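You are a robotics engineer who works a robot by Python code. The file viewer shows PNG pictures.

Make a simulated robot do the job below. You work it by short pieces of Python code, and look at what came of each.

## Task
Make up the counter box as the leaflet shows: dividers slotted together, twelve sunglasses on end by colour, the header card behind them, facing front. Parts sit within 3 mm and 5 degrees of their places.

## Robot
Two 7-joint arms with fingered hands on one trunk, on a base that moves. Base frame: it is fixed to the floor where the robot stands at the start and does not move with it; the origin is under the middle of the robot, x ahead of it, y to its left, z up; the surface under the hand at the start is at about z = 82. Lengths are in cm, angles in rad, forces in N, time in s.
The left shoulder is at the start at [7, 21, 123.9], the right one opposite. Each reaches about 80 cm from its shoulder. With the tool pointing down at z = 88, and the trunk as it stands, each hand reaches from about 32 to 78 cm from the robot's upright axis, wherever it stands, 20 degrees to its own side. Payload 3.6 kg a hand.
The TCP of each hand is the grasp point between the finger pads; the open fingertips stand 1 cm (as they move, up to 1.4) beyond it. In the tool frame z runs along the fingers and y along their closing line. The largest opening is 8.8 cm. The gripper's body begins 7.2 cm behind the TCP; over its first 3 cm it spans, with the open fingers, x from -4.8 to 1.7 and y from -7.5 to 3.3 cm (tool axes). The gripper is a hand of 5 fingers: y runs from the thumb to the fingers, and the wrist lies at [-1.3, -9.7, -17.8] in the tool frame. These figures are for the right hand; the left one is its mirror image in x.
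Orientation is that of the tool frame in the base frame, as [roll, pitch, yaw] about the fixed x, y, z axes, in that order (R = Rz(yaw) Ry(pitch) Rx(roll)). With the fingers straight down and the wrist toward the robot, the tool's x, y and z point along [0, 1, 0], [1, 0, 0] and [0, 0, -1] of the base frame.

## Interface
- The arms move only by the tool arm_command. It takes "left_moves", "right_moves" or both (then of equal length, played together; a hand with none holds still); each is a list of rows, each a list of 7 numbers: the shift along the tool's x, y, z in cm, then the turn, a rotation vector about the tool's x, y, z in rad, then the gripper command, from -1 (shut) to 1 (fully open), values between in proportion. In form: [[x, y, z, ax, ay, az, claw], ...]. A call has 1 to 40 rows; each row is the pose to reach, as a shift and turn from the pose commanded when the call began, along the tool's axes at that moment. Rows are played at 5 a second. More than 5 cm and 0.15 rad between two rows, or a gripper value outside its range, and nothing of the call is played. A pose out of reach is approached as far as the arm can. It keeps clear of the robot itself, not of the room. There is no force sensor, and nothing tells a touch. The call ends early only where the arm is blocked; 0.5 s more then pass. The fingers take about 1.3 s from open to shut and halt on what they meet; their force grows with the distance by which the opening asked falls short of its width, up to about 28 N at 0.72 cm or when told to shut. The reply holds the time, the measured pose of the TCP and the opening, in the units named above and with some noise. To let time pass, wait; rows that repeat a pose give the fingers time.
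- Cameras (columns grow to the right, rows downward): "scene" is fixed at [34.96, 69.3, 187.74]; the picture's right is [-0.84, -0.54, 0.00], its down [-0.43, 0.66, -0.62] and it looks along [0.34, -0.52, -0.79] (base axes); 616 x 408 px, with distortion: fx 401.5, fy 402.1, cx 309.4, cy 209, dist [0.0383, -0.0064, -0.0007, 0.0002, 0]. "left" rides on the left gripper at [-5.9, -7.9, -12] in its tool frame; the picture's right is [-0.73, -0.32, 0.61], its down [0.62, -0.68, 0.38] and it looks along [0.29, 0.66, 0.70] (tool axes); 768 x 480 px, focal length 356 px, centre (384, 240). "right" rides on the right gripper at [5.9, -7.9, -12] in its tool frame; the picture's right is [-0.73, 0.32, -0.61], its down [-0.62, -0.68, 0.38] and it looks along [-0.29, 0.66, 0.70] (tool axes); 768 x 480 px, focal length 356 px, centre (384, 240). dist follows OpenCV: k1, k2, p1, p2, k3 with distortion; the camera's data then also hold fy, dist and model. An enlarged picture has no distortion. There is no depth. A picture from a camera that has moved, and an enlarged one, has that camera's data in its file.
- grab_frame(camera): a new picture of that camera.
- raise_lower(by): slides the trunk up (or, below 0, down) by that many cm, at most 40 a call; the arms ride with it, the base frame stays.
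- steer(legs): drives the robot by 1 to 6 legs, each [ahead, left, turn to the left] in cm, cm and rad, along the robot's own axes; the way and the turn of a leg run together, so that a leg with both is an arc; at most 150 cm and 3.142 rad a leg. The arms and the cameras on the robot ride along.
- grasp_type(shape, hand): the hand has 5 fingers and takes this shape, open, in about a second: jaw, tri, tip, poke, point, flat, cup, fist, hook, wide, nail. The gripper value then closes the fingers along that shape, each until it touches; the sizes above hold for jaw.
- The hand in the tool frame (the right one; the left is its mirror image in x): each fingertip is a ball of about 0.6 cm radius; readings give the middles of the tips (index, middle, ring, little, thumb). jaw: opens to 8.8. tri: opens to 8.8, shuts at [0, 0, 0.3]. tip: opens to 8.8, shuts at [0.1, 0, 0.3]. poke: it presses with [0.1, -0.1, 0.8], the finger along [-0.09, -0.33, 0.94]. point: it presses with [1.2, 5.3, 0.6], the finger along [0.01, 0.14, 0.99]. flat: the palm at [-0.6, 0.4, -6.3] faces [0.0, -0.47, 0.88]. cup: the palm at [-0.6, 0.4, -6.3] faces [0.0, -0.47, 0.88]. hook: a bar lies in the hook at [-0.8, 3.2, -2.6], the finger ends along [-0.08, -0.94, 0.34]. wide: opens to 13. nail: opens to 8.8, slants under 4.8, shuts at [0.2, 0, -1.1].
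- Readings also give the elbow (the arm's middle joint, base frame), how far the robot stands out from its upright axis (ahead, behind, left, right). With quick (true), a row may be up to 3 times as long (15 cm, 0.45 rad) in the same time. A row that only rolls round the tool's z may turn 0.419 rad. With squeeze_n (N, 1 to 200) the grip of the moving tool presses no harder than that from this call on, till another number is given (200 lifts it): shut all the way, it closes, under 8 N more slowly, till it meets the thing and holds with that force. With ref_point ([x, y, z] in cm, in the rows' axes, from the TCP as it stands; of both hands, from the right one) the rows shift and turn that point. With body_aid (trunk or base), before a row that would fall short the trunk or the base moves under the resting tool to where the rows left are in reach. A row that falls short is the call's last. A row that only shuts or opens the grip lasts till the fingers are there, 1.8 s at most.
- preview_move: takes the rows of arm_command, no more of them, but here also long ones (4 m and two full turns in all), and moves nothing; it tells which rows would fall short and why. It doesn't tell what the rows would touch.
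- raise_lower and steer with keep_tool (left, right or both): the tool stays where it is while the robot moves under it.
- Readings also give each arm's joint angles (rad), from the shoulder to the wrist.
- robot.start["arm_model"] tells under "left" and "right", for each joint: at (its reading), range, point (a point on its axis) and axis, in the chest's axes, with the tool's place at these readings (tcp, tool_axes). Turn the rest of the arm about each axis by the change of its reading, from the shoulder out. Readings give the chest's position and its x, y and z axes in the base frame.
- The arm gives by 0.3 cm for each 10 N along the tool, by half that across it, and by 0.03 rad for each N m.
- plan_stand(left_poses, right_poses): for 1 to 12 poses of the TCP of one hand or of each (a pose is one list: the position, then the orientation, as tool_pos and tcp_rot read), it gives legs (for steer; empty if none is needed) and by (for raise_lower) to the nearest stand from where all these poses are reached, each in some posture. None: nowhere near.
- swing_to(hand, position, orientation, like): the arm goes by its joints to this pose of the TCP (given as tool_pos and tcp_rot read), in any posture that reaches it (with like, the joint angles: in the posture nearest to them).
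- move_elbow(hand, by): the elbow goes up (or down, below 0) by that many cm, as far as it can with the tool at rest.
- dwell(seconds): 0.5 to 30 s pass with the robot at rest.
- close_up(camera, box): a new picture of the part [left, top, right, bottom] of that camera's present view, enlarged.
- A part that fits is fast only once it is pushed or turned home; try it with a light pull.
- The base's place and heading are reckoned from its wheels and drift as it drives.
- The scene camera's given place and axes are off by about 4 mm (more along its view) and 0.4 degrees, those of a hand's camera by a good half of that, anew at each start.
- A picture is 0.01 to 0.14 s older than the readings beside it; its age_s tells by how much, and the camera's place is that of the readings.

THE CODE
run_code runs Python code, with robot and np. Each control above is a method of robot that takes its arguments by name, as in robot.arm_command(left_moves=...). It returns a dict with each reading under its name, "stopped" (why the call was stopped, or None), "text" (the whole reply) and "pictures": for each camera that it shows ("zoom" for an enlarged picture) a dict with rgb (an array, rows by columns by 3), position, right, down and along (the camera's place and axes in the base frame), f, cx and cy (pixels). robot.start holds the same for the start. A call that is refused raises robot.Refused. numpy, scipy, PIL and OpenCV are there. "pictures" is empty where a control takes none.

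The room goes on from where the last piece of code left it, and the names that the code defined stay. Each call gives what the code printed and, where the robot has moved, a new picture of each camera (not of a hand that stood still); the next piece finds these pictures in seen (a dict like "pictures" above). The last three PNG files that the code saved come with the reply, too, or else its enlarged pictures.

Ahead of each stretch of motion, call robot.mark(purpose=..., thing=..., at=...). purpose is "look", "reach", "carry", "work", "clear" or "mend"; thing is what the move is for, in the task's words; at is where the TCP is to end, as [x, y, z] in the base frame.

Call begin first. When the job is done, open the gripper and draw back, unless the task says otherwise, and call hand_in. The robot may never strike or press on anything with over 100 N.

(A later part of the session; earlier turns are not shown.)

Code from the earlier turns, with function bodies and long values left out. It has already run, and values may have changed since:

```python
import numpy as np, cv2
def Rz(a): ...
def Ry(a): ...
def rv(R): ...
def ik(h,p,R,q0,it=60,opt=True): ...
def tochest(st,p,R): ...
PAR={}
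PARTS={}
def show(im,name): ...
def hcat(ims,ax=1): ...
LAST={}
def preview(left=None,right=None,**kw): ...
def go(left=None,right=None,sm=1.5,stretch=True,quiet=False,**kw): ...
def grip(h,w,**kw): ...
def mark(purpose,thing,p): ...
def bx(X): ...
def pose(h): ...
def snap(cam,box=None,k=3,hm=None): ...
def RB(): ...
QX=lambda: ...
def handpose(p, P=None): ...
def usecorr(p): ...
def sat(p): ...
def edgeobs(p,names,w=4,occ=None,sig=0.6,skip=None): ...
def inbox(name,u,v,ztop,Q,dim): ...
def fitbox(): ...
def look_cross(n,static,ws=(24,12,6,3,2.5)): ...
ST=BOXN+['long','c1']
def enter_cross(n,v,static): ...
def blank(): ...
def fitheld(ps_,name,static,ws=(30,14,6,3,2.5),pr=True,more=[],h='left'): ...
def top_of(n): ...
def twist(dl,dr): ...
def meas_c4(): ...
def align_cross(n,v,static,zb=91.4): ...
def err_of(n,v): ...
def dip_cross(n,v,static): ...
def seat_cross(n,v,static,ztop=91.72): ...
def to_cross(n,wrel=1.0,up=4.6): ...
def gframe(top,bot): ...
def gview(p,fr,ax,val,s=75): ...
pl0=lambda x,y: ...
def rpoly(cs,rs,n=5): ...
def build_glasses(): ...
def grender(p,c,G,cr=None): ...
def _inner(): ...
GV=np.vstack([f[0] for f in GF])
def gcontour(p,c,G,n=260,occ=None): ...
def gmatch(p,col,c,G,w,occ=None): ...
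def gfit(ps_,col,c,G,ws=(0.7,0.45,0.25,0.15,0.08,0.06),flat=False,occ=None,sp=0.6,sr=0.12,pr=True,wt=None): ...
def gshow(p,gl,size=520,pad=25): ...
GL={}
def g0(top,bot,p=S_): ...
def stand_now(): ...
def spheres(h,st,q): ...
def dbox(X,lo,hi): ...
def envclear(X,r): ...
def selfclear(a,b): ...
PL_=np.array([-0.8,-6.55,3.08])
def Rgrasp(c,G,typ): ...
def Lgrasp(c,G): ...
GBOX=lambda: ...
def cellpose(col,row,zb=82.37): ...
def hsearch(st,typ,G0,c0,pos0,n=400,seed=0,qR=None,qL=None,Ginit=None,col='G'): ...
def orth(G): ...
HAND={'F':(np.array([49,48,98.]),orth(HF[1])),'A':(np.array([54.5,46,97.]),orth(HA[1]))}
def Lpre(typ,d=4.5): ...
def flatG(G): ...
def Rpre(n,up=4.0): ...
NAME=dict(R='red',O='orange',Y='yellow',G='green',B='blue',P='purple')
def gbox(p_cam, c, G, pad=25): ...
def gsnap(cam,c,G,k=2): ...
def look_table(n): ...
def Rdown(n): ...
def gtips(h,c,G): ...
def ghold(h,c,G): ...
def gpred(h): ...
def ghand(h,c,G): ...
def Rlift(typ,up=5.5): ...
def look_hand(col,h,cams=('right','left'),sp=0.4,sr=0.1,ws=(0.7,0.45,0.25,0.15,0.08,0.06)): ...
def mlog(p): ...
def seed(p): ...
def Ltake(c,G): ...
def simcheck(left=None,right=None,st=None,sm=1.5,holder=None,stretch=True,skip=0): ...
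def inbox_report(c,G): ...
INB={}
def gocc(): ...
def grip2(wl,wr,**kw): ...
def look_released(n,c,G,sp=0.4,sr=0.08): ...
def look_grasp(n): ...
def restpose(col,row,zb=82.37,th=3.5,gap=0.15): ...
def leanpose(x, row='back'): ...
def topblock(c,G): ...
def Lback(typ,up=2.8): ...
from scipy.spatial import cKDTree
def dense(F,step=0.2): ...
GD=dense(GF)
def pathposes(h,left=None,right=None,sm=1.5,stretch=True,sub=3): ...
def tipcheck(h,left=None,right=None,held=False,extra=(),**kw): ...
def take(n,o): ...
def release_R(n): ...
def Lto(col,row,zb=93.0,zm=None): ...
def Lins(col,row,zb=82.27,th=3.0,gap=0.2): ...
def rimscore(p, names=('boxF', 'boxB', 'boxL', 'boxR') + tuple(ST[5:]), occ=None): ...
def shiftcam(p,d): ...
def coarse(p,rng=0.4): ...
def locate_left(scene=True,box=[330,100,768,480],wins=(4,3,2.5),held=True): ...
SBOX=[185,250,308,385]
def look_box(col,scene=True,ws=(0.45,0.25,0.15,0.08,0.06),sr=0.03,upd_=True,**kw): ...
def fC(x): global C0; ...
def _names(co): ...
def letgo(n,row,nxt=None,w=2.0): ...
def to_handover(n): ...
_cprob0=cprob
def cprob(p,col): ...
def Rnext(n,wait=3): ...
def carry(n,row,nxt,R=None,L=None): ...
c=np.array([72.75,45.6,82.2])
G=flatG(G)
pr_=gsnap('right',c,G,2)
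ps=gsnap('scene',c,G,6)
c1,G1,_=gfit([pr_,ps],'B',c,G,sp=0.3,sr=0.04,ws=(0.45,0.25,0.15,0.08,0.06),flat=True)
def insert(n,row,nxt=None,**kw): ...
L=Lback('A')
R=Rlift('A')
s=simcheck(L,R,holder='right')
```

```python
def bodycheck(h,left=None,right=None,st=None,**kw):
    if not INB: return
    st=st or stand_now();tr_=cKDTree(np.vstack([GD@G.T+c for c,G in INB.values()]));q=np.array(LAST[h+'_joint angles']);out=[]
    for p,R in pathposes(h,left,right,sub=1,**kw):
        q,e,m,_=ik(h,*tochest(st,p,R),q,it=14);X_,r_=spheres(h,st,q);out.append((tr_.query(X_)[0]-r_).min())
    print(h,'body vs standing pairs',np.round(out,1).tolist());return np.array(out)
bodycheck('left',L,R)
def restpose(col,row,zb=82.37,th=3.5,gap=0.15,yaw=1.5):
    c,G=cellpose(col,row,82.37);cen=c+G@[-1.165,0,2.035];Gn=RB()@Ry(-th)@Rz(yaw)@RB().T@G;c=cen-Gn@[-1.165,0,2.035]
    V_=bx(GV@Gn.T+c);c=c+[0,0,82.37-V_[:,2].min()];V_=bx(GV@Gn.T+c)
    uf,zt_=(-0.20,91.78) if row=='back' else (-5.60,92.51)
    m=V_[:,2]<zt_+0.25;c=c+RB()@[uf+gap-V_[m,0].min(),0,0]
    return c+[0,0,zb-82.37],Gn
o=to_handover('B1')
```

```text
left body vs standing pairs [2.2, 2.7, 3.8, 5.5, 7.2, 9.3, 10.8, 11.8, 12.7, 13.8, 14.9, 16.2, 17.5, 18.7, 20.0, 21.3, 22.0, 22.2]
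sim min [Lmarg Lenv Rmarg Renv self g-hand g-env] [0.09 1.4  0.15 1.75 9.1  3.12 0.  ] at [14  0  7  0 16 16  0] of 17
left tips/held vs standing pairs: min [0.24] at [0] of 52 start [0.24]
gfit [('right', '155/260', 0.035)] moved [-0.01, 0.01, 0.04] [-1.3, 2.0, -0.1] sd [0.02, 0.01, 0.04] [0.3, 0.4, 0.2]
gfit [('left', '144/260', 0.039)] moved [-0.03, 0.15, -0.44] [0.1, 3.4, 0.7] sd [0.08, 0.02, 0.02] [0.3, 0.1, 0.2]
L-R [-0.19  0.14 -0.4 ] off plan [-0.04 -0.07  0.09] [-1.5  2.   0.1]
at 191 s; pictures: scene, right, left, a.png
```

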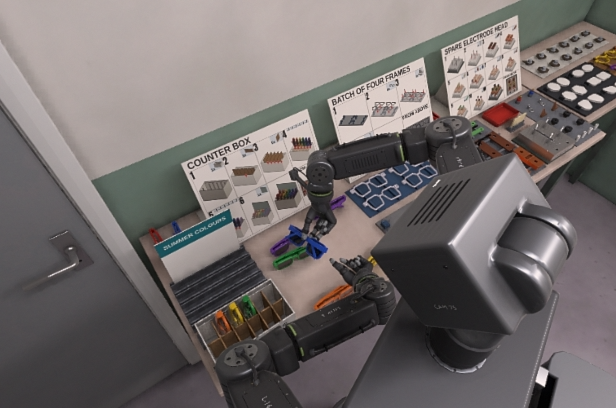

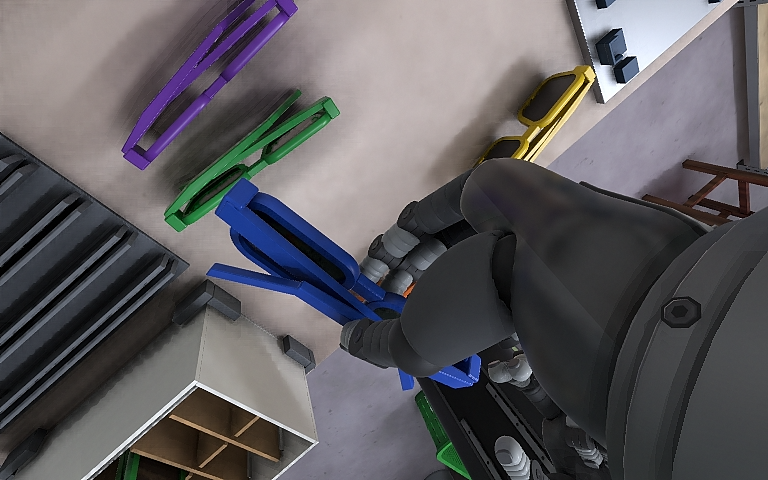

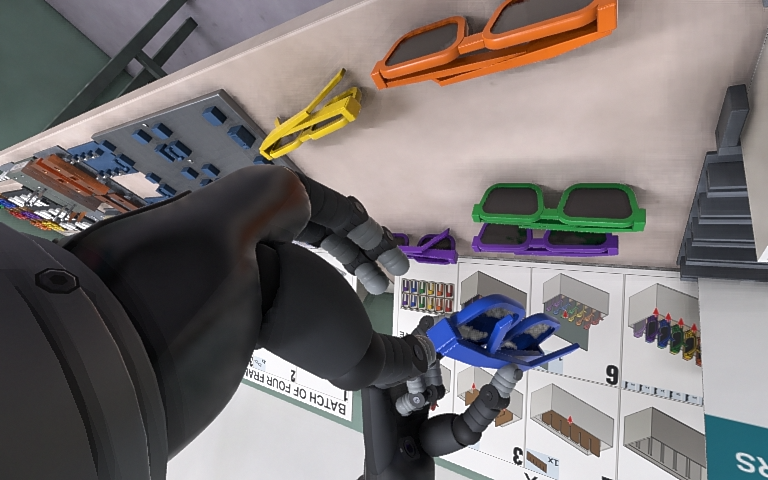

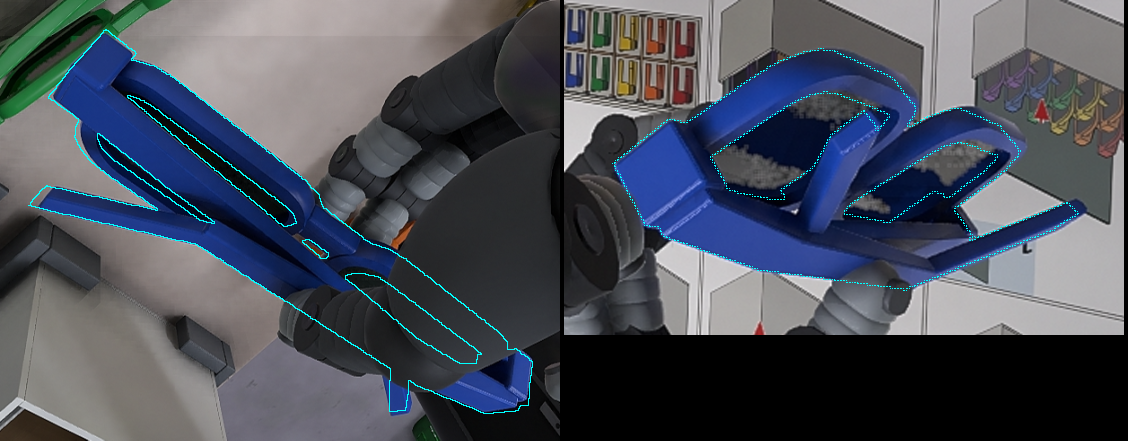

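```python
pl=gsnap('left',*o['left'],2);pl['hm']='half';ps=gsnap('scene',*o['left'],6);pr_=gsnap('right',*o['right'],2);pr_['hm']='half'
W_=(0.45,0.3,0.2,0.15,0.1,0.08,0.06)
for nm,P_ in (('L',[pl]),('S',[ps]),('LS',[pl,ps]),('LSR',[pl,ps,pr_])):
    c,G,_=gfit(P_,'B',*o['left'],sp=0.3,sr=0.06,ws=W_);o[nm]=(c,G);print(nm,c,'top',(c+G@PL_).round(2),np.degrees(rv(G@HAND['A'][1].T)).round(1))
show(hcat([gshow(pl,[o['L']],480),gshow(pl,[o['LS']],480),gshow(ps,[o['LS']],480)]),'a.png')
```

```text
gfit [('left', '134/260', 0.042)] moved [-0.2, 0.07, 0.03] [0.0, 0.2, -0.3] sd [0.08, 0.02, 0.02] [0.4, 0.1, 0.2]
L [54.07 46.15 96.72] top [ 48.69  43.45 100.82] [-1.4  5.5  0.5]
gfit [('scene', '104/260', 0.059)] moved [0.08, 0.07, 0.06] [-1.3, 1.6, -0.0] sd [0.13, 0.09, 0.23] [0.5, 0.3, 0.3]
S [54.29 46.09 96.74] top [ 49.02  43.46 101.03] [-2.8  6.9  0.8]
gfit [('left', '130/260', 0.049), ('scene', '93/260', 0.067)] moved [0.17, -0.01, -0.06] [0.1, 0.2, 0.5] sd [0.02, 0.01, 0.01] [0.3, 0.1, 0.1]
LS [54.42 46.06 96.63] top [ 49.08  43.28 100.73] [-1.3  5.5  1.4]
gfit [('left', '132/260', 0.046), ('scene', '94/260', 0.053), ('right', '103/260', 0.039)] moved [-0.08, 0.0, 0.02] [0.7, 0.3, -0.1] sd [0.01, 0.01, 0.01] [0.2, 0.1, 0.1]
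LSR [54.18 46.11 96.72] top [ 48.82  43.34 100.8 ] [-0.7  5.6  0.8]
at 191 s; pictures: a.png
```

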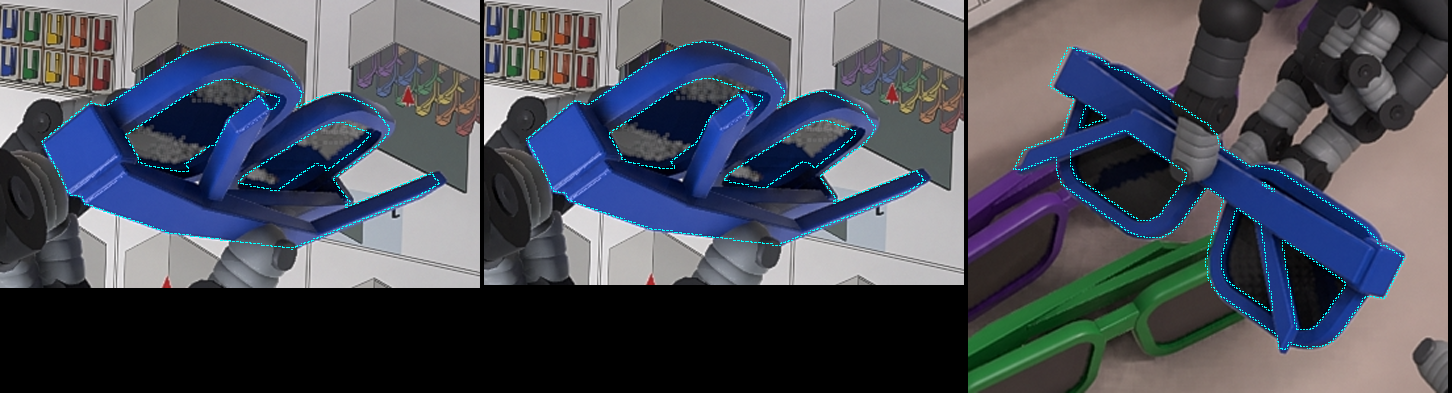

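```python
o['left']=o['LSR'];L=Ltake(*o['left']);preview(L);simcheck(L)
take('B1',o);o=release_R('B1')
L=Lto('B','back',93.3);R=Rnext('P1')
preview(L,R);s=simcheck(L,R,holder='left');t_=tipcheck('left',L,R,held=True);bodycheck('left',L,R);print(s.round(1).T)
```

```text
6 rows; every row is in reach
left fingertips at the last pose, as now bent (base frame): [[61.6, 19.3, 98.5], [61.5, 18.2, 99.4], [57.7, 19.8, 103.5], [57.0, 19.2, 104.3], [62.9, 21.2, 102.3]]
sim min [Lmarg Lenv Rmarg Renv self g-hand g-env] [ 0.1  10.58  0.13 11.81  4.4 ] at [0 5 0 0 5] of 6
tips before closing [[1.28, -5.79, 2.41], [1.39, -5.91, 3.75], [-2.9, -5.87, 3.18]]
t 194.4
left [ 49.14  43.38 100.65] y [-0.071, -0.664, -0.745] z [0.959, 0.16, -0.234] w 1.18 q [0.819, -0.19, -1.7, 1.595, 0.04, -1.211, -1.011]
right [55.05 43.88 99.66] y [-0.09, -0.674, -0.733] z [-0.275, 0.724, -0.633] w 1.41 q [1.114, 1.178, -1.491, 1.761, 1.669, -1.283, 2.365]
tips [[0.46, -6.02, 2.29], [0.51, -5.84, 3.86], [-2.02, -5.97, 3.04]]
gfit [('left', '151/260', 0.03)] moved [0.19, 0.16, -0.24] [-0.6, 0.7, 2.1] sd [0.07, 0.03, 0.03] [0.4, 0.2, 0.2]
gfit [('right', '148/260', 0.035)] moved [-0.2, -0.25, 0.65] [-0.9, -0.2, 0.2] sd [0.02, 0.02, 0.06] [0.3, 0.6, 0.2]
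tips [[0.27, -6.03, 2.3], [0.35, -6.15, 3.83], [-2.14, -6.24, 3.06]] w 1.1
17 rows; every row is in reach
left fingertips at the last pose, as now bent (base frame): [[69.8, 35.6, 106.4], [71.2, 35.0, 106.5], [72.7, 36.3, 112.4], [73.6, 36.0, 113.0], [71.3, 37.7, 106.6]]
right fingertips at the last pose, as now bent (base frame): [[80.1, 13.8, 89.3], [79.6, 12.5, 89.4], [76.4, 12.1, 94.4], [75.9, 11.2, 94.9], [75.1, 14.8, 89.4]]
sim min [Lmarg Lenv Rmarg Renv self g-hand g-env] [ 0.13 10.25  0.11  4.76  4.47  1.04  0.75] at [ 4  0  2 16  0  0 16] of 17
left tips/held vs standing pairs: min [9.75 1.19] at [51 51] of 52 start [20.43 17.89]
left body vs standing pairs [18.8, 18.8, 18.8, 19.0, 19.3, 19.5, 19.1, 18.8, 18.5, 18.3, 18.2, 18.2, 18.2, 18.1, 17.1, 15.4, 13.8, 13.2]
[[ 0.2  0.2  0.2  0.1  0.1  0.2  0.2  0.3  0.4  0.4  0.4  0.5  0.5  0.5  0.4  0.4  0.4]
 [10.2 10.3 10.8 11.7 12.5 12.6 12.8 13.1 13.3 13.4 13.6 14.  14.2 13.6 12.6 12.  11.8]
 [ 0.1  0.1  0.1  0.1  0.1  0.1  0.2  0.2  0.2  0.3  0.3  0.3  0.3  0.4  0.4  0.5  0.5]
 [12.1 13.5 14.1 13.9 13.6 13.3 13.1 12.8 12.6 12.4 12.2 12.  11.1  9.3  7.3  5.5  4.8]
 [ 4.5  5.5  6.7  7.8  9.3 10.3 10.4 10.4  9.9  9.1  8.3  7.9  7.6  7.2  7.3  8.4  9.1]
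 [ 1.   2.6  4.2  4.6  5.2  6.1  7.1  8.4  9.8 11.4 12.8 11.7 10.3  9.1  9.   9.8 10.2]
 [ 8.7  8.7  8.5  8.3  7.5  6.3  5.3  4.3  3.5  3.2  3.2  3.1  3.1  2.5  1.7  1.   0.8]]
at 196 s; pictures: scene, right, left, a.png
```

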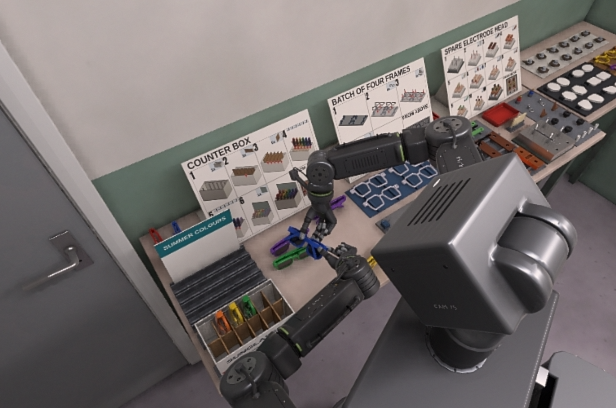

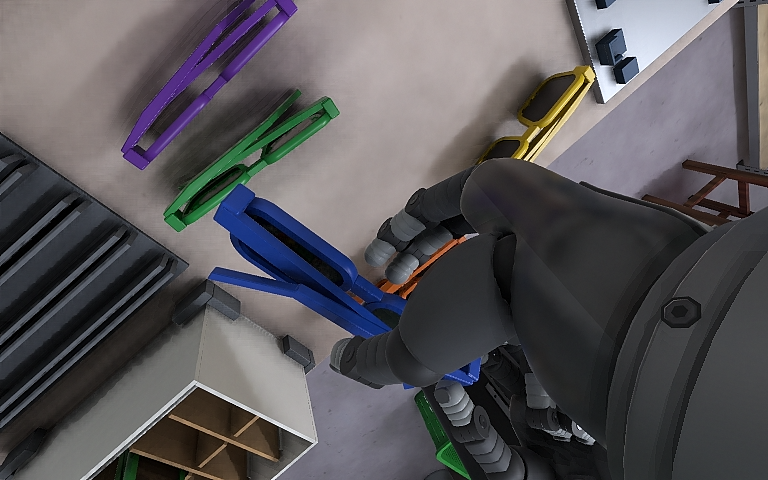

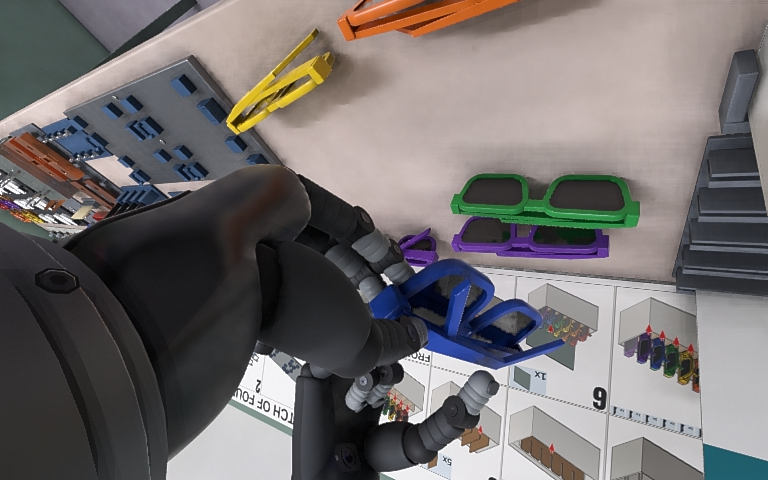

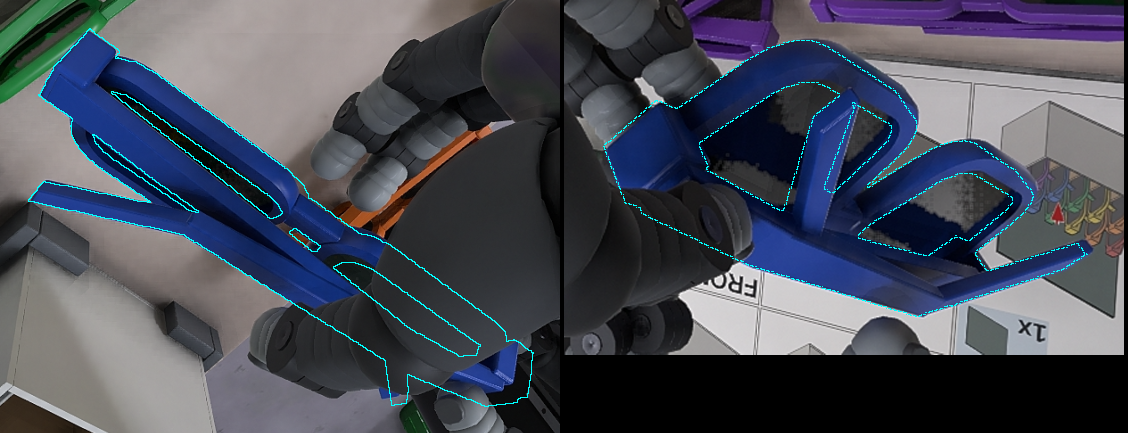

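```python
carry('B1','back','P1',L=Lto('B','back',93.3))
```

```text
sim min [Lmarg Lenv Rmarg Renv self g-hand g-env] [ 0.13 10.25  0.11  4.76  4.47  1.04  0.75] at [ 4  0  2 16  0  0 16] of 17
left tips/held vs standing pairs: min [9.75 1.19] at [51 51] of 52 start [20.43 17.89]
t 201.0
left [ 51.11  61.83 106.85] y [0.026, -1.0, 0.002] z [0.072, -0.0, -0.997] w 1.1 q [1.176, 0.239, -1.312, 1.468, 1.606, -1.187, -0.878]
right [66.12 43.75 89.75] y [0.997, 0.072, -0.003] z [-0.003, -0.0, -1.0] w 3.39 q [1.117, 0.962, -1.808, 1.62, 0.429, -0.859, 1.628]
gfit [('right', '237/260', 0.032)] moved [-0.13, -0.15, 0.0] [0.7, 0.1, 0.6] sd [0.02, 0.01, 0.05] [0.5, 0.2, 0.2]
P1 [64.77 43.54 82.24] f [-0.996, -0.081, -0.023] t [-0.021, -0.015, 1.0]
box edges [16, 12] rms 0.50 corr [ 0.09  0.08 -0.  ] [47.968, 67.612, 0.013]
by the hand: centre [  2.36  -5.51 100.36] low part u 0.41..4.60 v -6.72..-4.33 zmin 93.35 rot [ 0.4 -1.9  1.7]
gfit [('left', '134/260', 0.041), ('scene', '160/260', 0.045)] moved [-0.16, 0.02, -0.01] [-0.4, 0.2, 1.0] sd [0.01, 0.01, 0.02] [0.1, 0.1, 0.3]
centre [  2.19  -5.5  100.34] low part u 0.25..4.43 v -6.76..-4.31 zmin 93.34 rot [ 0.  -1.7  2.7]
at 201 s; pictures: scene, right, left, a.png, b.png
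```

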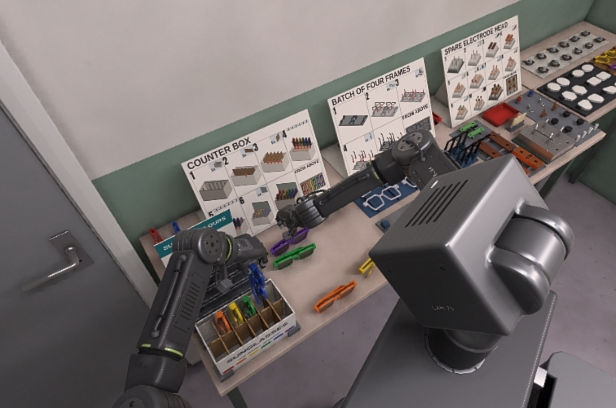

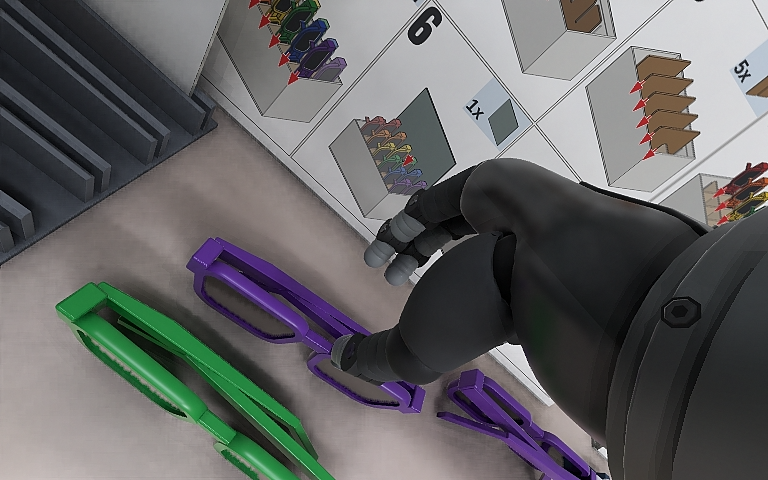

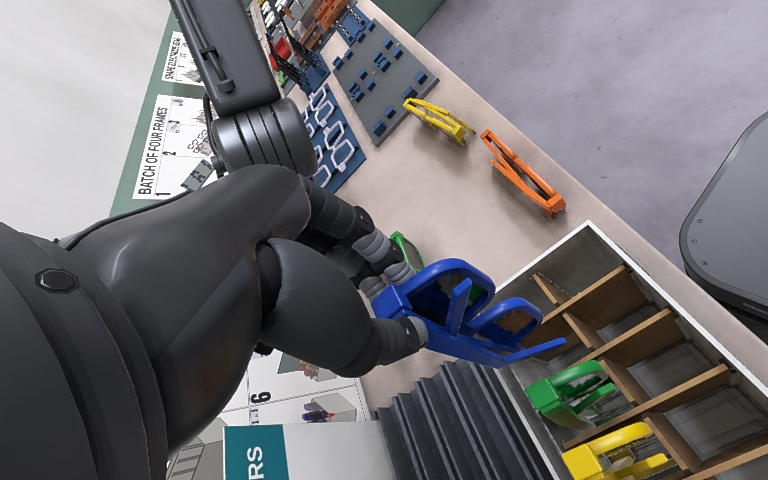

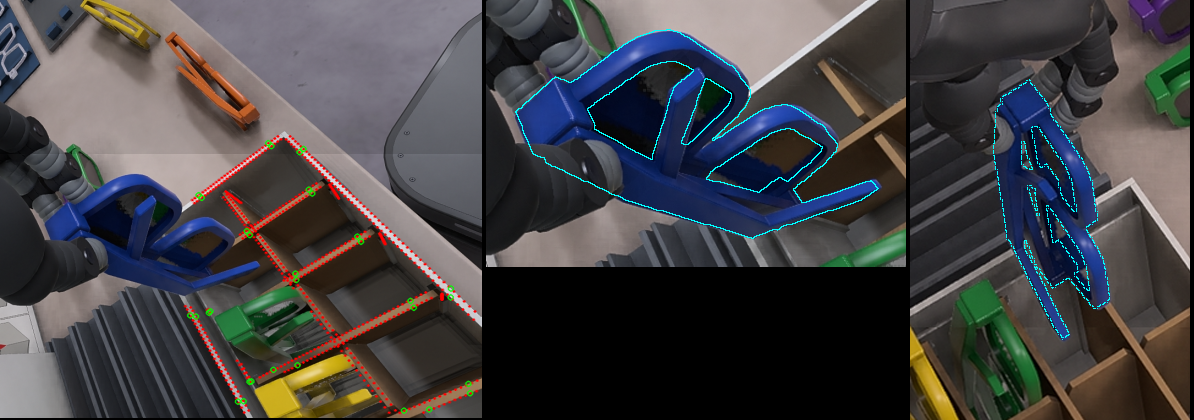

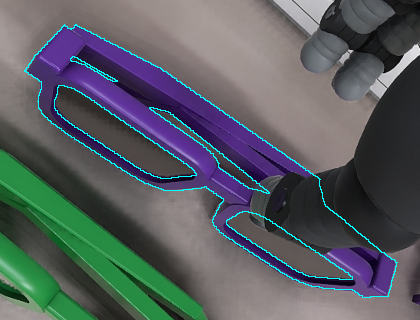

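```python
def recheck(n,cams=('left','scene'),sr=0.04,held=True):
    c,G=INB[n];P_=[]
    for cam in cams:
        if cam=='scene': P_.append(snap('scene',SBOX,5))
        else: p=gsnap(cam,c,G,3);p['hm']='half';P_.append(p)
    ob=[PARTS[n_](PAR) for n_ in ST]+[(G_,c_+G_@[-1.1,0,2.05],np.array([1.2,7.0,2.05])) for k_,(c_,G_) in INB.items() if k_!=n]
    if held: c_,G_=gpred('left');ob.append((G_,c_+G_@[-1.1,0,2.05],np.array([1.2,7.0,2.05])))
    c,G,_=gfit(P_,n[0],c,G,sp=0.2,sr=sr,occ=ob,ws=(0.25,0.15,0.1,0.08,0.06,0.06));print(n,end=' ');inbox_report(c,G);INB[n]=(c,G)
    return gshow(P_[0],[(c,G)],420)
im=recheck('G2')
P=insert('B1','back','P1',zb=82.33);show(im,'b.png')
```

```text
gfit [('left', '91/260', 0.036), ('scene', '112/237', 0.058)] moved [0.01, 0.02, -0.12] [-0.4, 0.5, 1.5] sd [0.08, 0.01, 0.07] [0.1, 0.6, 0.3]
G2 centre [ 2.01 -1.82 89.06] low part u 0.08..4.34 v -3.05..-0.63 zmin 82.09 rot [-0.2 -3.4 -1.3]
left tips/held vs standing pairs: min [0.88 1.22] at [25 24] of 31 start [9.97 1.37]
t 203.3
left [50.88 62.02 95.89] y [0.008, -1.0, 0.007] z [0.089, -0.006, -0.996] w 1.18 q [1.0, 0.204, -1.379, 1.3, 1.543, -1.044, -1.098]
right [65.81 43.59 85.82] y [0.997, 0.079, -0.002] z [-0.002, -0.001, -1.0] w 3.39 q [1.023, 0.901, -1.799, 1.506, 0.344, -0.789, 1.684]
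box edges [14, 7] rms 0.59 corr [ 0.03 -0.08  0.04] [47.969, 67.61, 0.013]
by the hand: centre [ 1.95 -5.48 89.37] low part u 0.04..4.28 v -6.74..-4.34 zmin 82.39 rot [-0.5 -2.8  1.6]
gfit [('left', '131/248', 0.031), ('scene', '94/252', 0.066)] moved [-0.11, -0.11, 0.02] [-1.7, 1.5, -2.7] sd [0.02, 0.01, 0.02] [0.1, 0.2, 0.3]
centre [ 1.85 -5.56 89.4 ] low part u -0.16..3.99 v -7.03..-4.58 zmin 82.40 rot [-2.2 -1.2 -1.1]
at 203 s; pictures: scene, right, left, a.png, b.png
```

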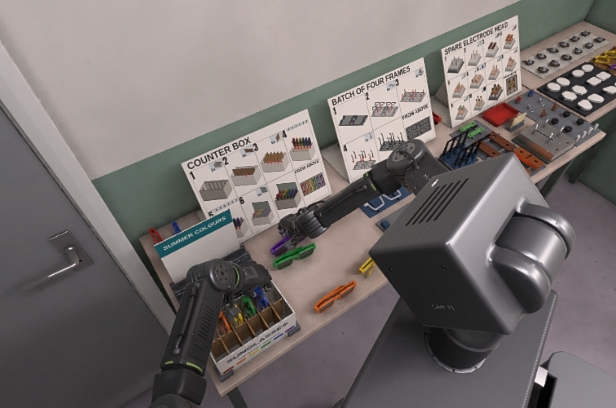

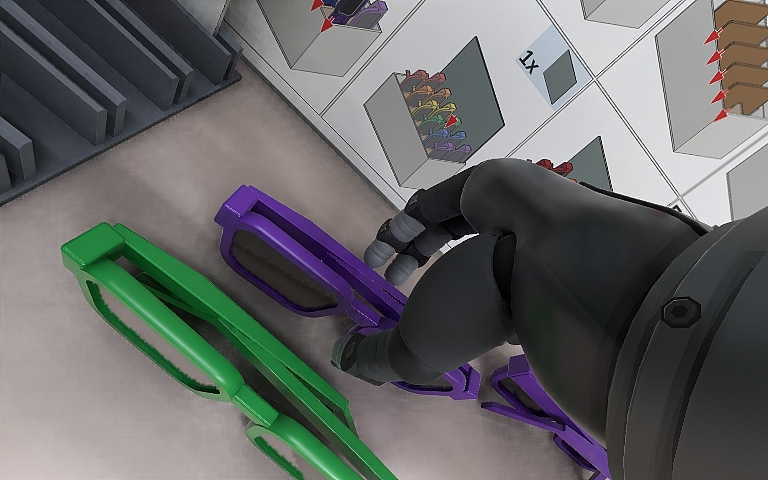

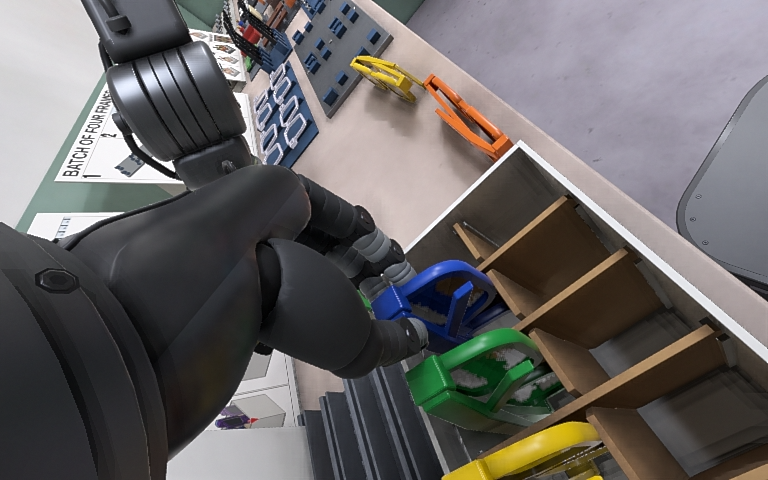

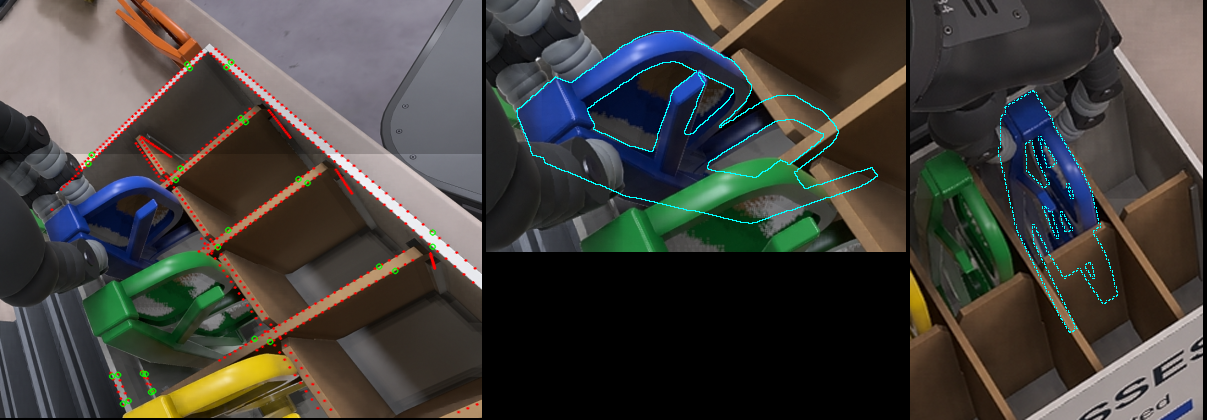

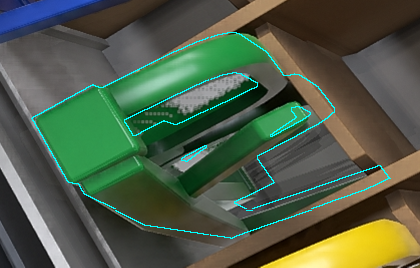

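```python
letgo('B1','back','P1')
```

```text
t 205.0
left [50.8  61.88 95.9 ] y [0.007, -1.0, 0.008] z [0.091, -0.007, -0.996] w 1.86 q [1.0, 0.206, -1.379, 1.3, 1.543, -1.044, -1.1]
right [65.81 43.57 85.81] y [0.997, 0.079, -0.002] z [-0.002, -0.001, -1.0] w 1.71 q [1.023, 0.901, -1.799, 1.506, 0.344, -0.789, 1.684]
gfit [('left', '128/248', 0.033), ('scene', '114/260', 0.059)] moved [-0.1, -0.26, -0.11] [-2.6, 0.8, -2.0] sd [0.04, 0.02, 0.02] [0.1, 0.4, 0.3]
centre [ 1.94 -5.64 89.22] low part u -0.03..4.20 v -7.20..-4.69 zmin 82.23 rot [-2.7 -2.7 -1.9]
top block [ 2.84 -5.89 96.31]
gfit [('right', '251/260', 0.028)] moved [0.07, -0.01, -0.05] [-1.1, 1.6, -1.7] sd [0.02, 0.01, 0.03] [0.3, 0.2, 0.2]
tips in glasses frame [[-2.5, -0.74, 3.39], [-2.52, 0.8, 3.3], [0.49, 0.03, 3.27]]
at 205 s; pictures: scene, right, left, a.png
```

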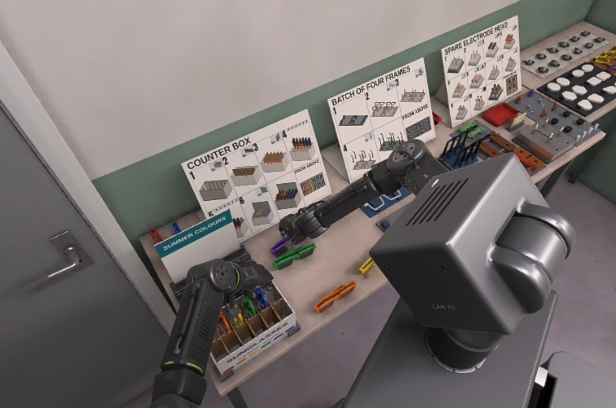

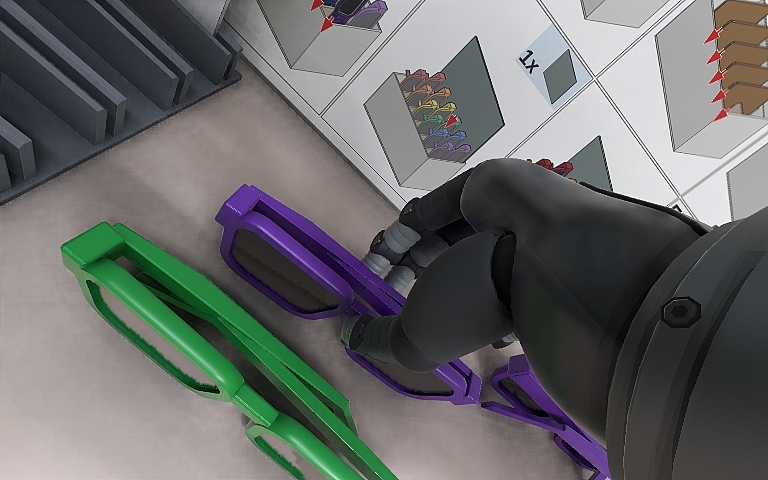

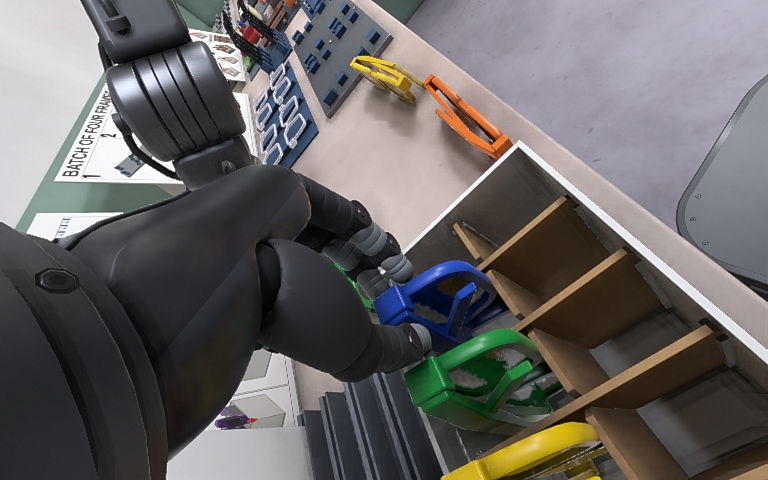

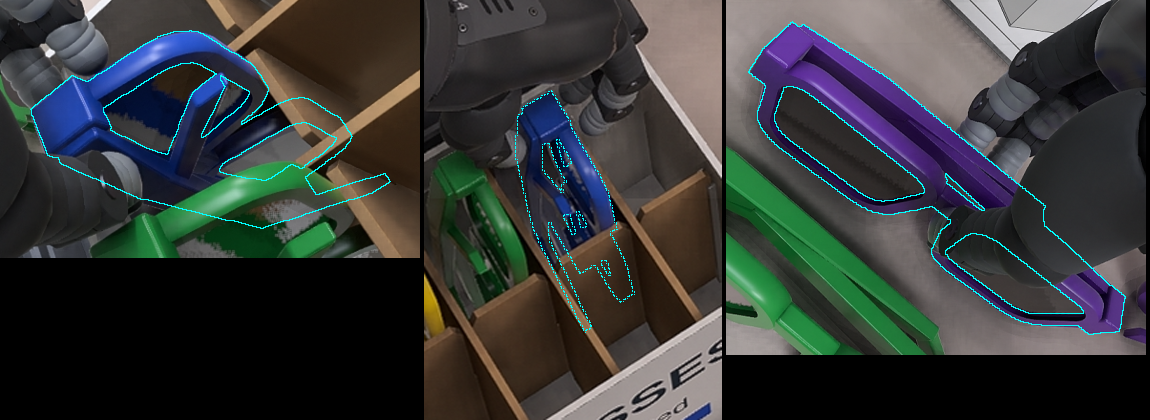

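```python
P,im=locate_left(held=False)
pl=snap('left',[360,240,552,420],4);pl['hm']='half';ps=snap('scene',[215,270,285,340],6)
c,G=leanpose([-5.4,3.5,0,0]);ob=[PARTS[n_](PAR) for n_ in ST]+[(G_,c_+G_@[-1.1,0,2.05],np.array([1.2,7.0,2.05])) for k_,(c_,G_) in INB.items() if k_!='B1']
for P_ in ([pl],[ps],[pl,ps]):
    c1,G1,_=gfit(P_,'B',c,G,sp=0.2,sr=0.03,occ=ob,ws=(0.45,0.25,0.15,0.1,0.08,0.06));inbox_report(c1,G1)
show(hcat([gshow(pl,[(c,G)],560),gshow(pl,[(c1,G1)],560),gshow(ps,[(c,G),INB['G2']],560,60)]),'a.png')
show(hcat([pl['rgb'],np.repeat((cprob(pl,'B')*255).astype(np.uint8)[...,None],3,2)]),'b.png')
```

```text
box edges [14, 7] rms 0.62 corr [ 0.03 -0.09  0.05] [47.969, 67.608, 0.012]
gfit [('left', '124/236', 0.023)] moved [-0.11, -0.26, -0.03] [-3.0, 0.8, -1.9] sd [0.04, 0.03, 0.06] [0.2, 0.4, 0.3]
centre [ 1.93 -5.64 89.29] low part u -0.04..4.20 v -7.24..-4.71 zmin 82.31 rot [-3.1 -2.7 -1.8]
gfit [('scene', '112/260', 0.049)] moved [-0.06, -0.22, 0.02] [-2.5, -0.1, -2.2] sd [0.1, 0.03, 0.18] [0.1, 0.5, 0.4]
centre [ 1.99 -5.6  89.34] low part u 0.05..4.33 v -7.16..-4.64 zmin 82.37 rot [-2.6 -3.6 -2.1]
gfit [('left', '130/257', 0.026), ('scene', '117/260', 0.052)] moved [-0.08, -0.26, -0.07] [-2.8, 0.6, -1.9] sd [0.04, 0.01, 0.02] [0.1, 0.4, 0.3]
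centre [ 1.96 -5.64 89.25] low part u -0.01..4.24 v -7.22..-4.70 zmin 82.28 rot [-2.8 -2.8 -1.8]
at 205 s; pictures: a.png, b.png
```

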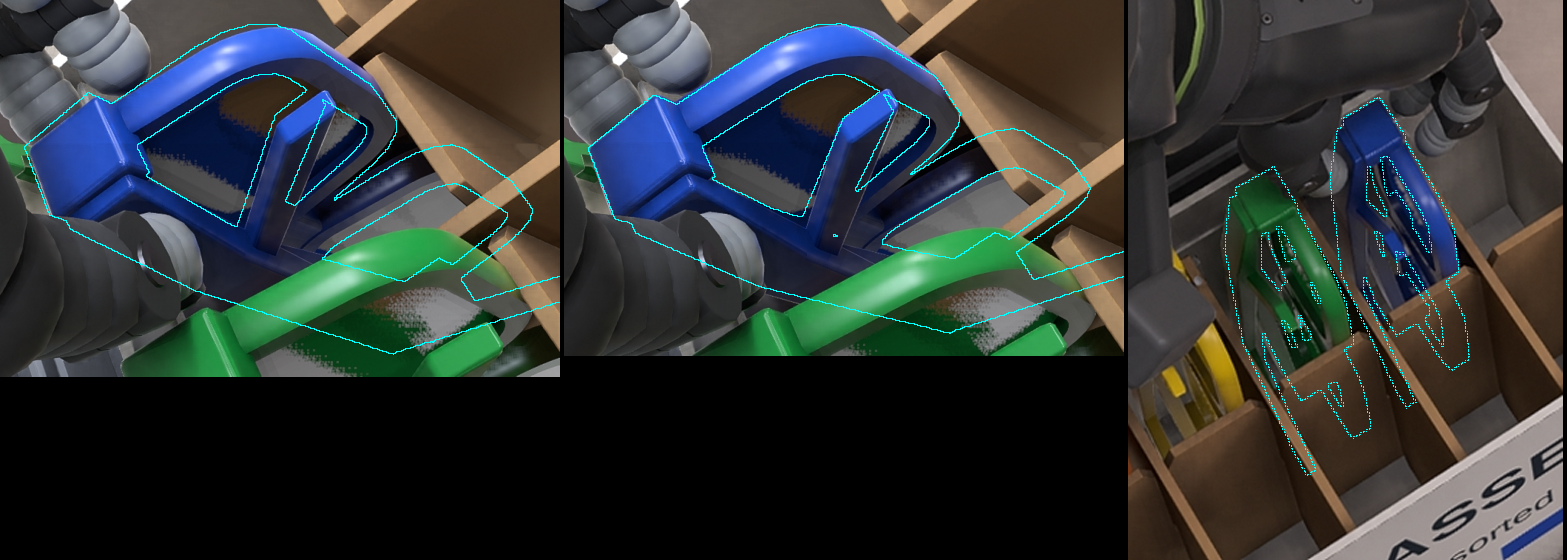

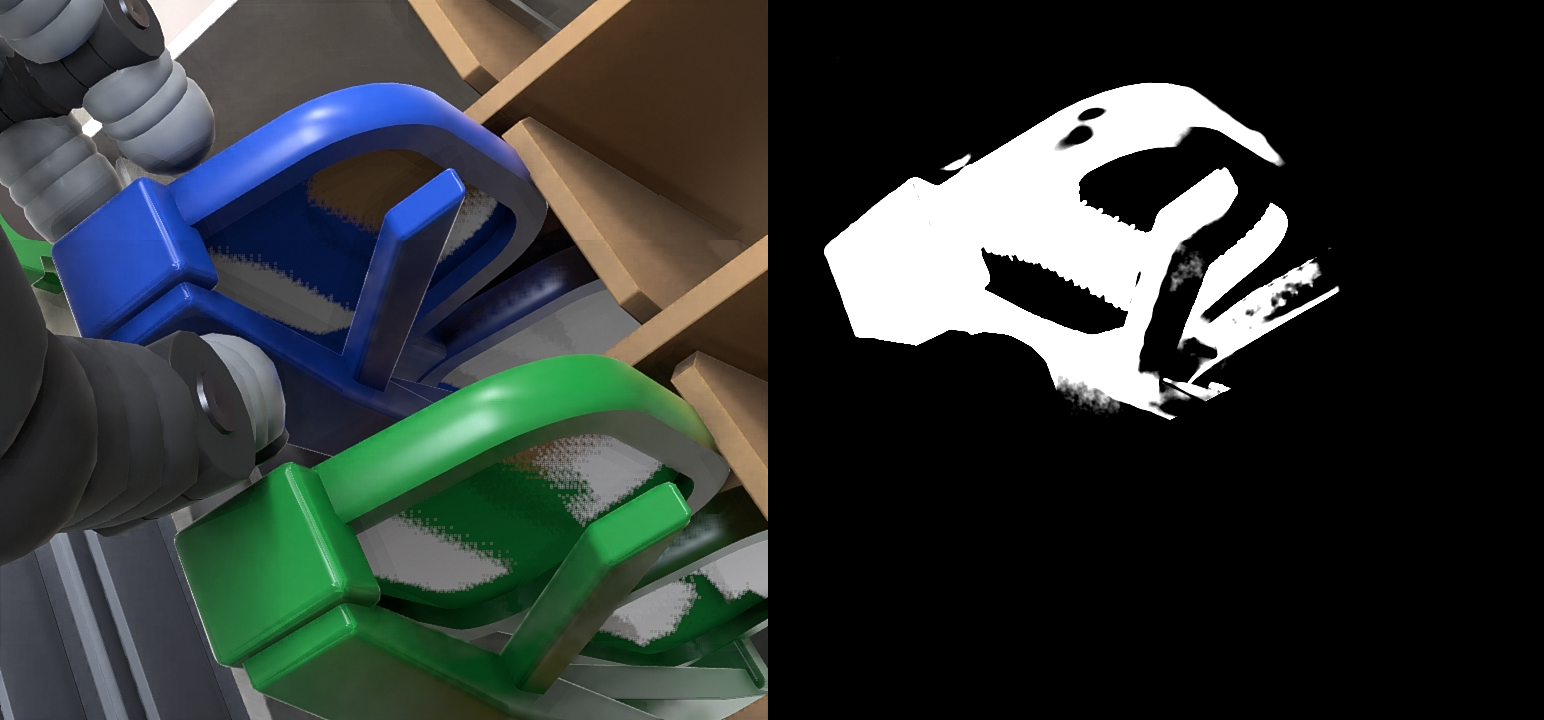

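```python
INB['B1']=(c1,G1);print(gtips('left',c1,G1).round(2).tolist())
p0,R0=pose('left');pg,Rg=Lgrasp(c1,G1);print(p0,pg)
mark('mend','blue sunglasses in the back cell',p0+[0,0,0.5])
grip('left',0,squeeze_n=8,quiet=True);ghold('left',c1,G1);del INB['B1']
go(left=[dict(p=p0+[0.15,0,0.6],v=0.5)],sm=0.7)
P=look_box('B',sr=0.05)
```

```text
[[0.85, -6.16, 2.58], [0.85, -6.14, 3.93], [-2.38, -6.41, 3.17]]
[50.79 61.87 95.91] [50.71 61.93 95.86]
t 207.5
left [50.89 61.92 96.38] y [0.007, -1.0, 0.008] z [0.091, -0.007, -0.996] w 1.09 q [1.009, 0.202, -1.372, 1.297, 1.548, -1.054, -1.098]
right [65.8  43.58 85.81] y [0.997, 0.079, -0.002] z [-0.002, -0.001, -1.0] w 1.68 q [1.023, 0.901, -1.799, 1.506, 0.344, -0.789, 1.684]
box edges [15, 9] rms 0.68 corr [ 0.22 -0.05  0.07] [47.969, 67.612, 0.013]
by the hand: centre [ 2.36 -5.49 89.79] low part u 0.39..4.63 v -7.06..-4.55 zmin 82.81 rot [-2.8 -2.8 -1.8]
gfit [('left', '133/260', 0.038), ('scene', '141/260', 0.055)] moved [-0.22, -0.12, 0.02] [0.5, 1.2, 1.2] sd [0.03, 0.01, 0.02] [0.1, 0.3, 0.3]
centre [ 2.14 -5.62 89.82] low part u 0.15..4.32 v -7.09..-4.63 zmin 82.82 rot [-2.3 -1.7 -0.6]
at 207 s; pictures: scene, left, a.png
```

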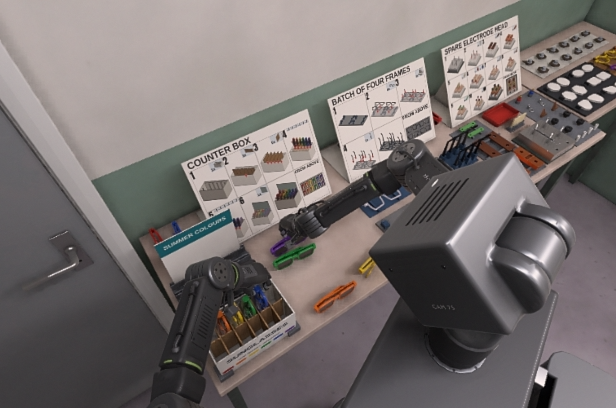

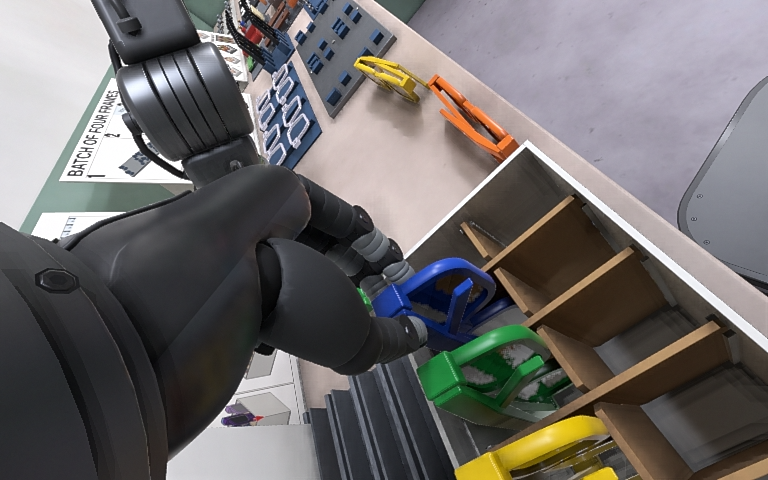

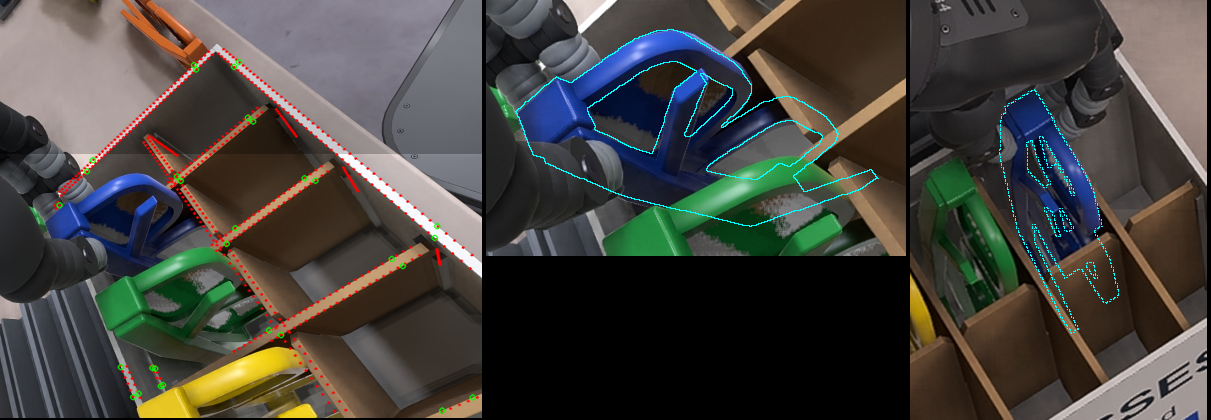

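```python
def cprob(p,col):
    if col not in 'GBP': return _cprob0(p,col)
    if 'cr'+col not in p:
        im=cv2.GaussianBlur(p['rgb'].astype(np.float32),(0,0),0.8);r_,g_,b_=im[...,0],im[...,1],im[...,2];s_=im.sum(2)+25
        x={'G':(g_-np.maximum(r_,0.5*(r_+b_)))/s_,'B':(b_-np.maximum(r_,g_))/s_*0.8-0.01,'P':(np.minimum(r_*1.15,b_)-g_*1.15)/s_}[col]
        p['cr'+col]=np.clip((x-0.02)/0.045,0,1).astype(np.float32)
    return p['cr'+col]
def mk(p,col): return np.repeat((cprob(p,col)*255).astype(np.uint8)[...,None],3,2)
pl=snap('left',[360,240,552,420],4);pl['hm']='half';ps=snap('scene',[235,272,285,330],6)
c,G=gpred('left');ob=[PARTS[n_](PAR) for n_ in ST]+gocc();cu,Gu=restpose('B','back',82.82,th=2.5,gap=0.25,yaw=0)
for P_ in ([pl],[ps],[pl,ps]):
    for st_ in ((c,G),(cu,Gu)):
        c1,G1,_=gfit(P_,'B',*st_,sp=0.2,sr=0.04,occ=ob,ws=(0.3,0.2,0.15,0.1,0.08,0.06),pr=False);inbox_report(c1,G1)
br=lambda im:(255*(im/255.)**0.55).astype(np.uint8)
ps2=dict(ps);ps2['rgb']=br(ps['rgb']);pl2=dict(pl);pl2['rgb']=br(pl['rgb'])
show(hcat([gshow(pl2,[(c,G)],600),gshow(pl2,[(cu,Gu)],600),mk(pl,'B')[::2,::2]]),'a.png')
show(hcat([gshow(ps2,[(c,G)],700,30),gshow(ps2,[(cu,Gu)],700,30),cv2.resize(ps2['rgb'],None,fx=2,fy=2),mk(ps,'B')]),'b.png')
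```

```text
centre [ 1.98 -5.45 89.98] low part u -0.01..4.13 v -6.88..-4.44 zmin 82.97 rot [-2.1 -1.3 -0.3]
centre [ 1.97 -5.44 89.98] low part u -0.02..4.12 v -6.84..-4.42 zmin 82.98 rot [-1.9 -1.3  0.1]
centre [ 1.89 -5.53 89.79] low part u -0.29..3.77 v -6.89..-4.47 zmin 82.72 rot [-1.3  1.5 -0.9]
centre [ 2.01 -5.52 89.85] low part u -0.05..4.03 v -6.87..-4.47 zmin 82.82 rot [-1.4  0.1 -0.6]
centre [ 2.   -5.53 89.8 ] low part u -0.03..4.08 v -6.90..-4.49 zmin 82.78 rot [-1.5 -0.5 -0.8]
centre [ 1.98 -5.52 89.83] low part u -0.08..4.00 v -6.89..-4.46 zmin 82.80 rot [-1.3  0.1 -1. ]
at 207 s; pictures: a.png
```

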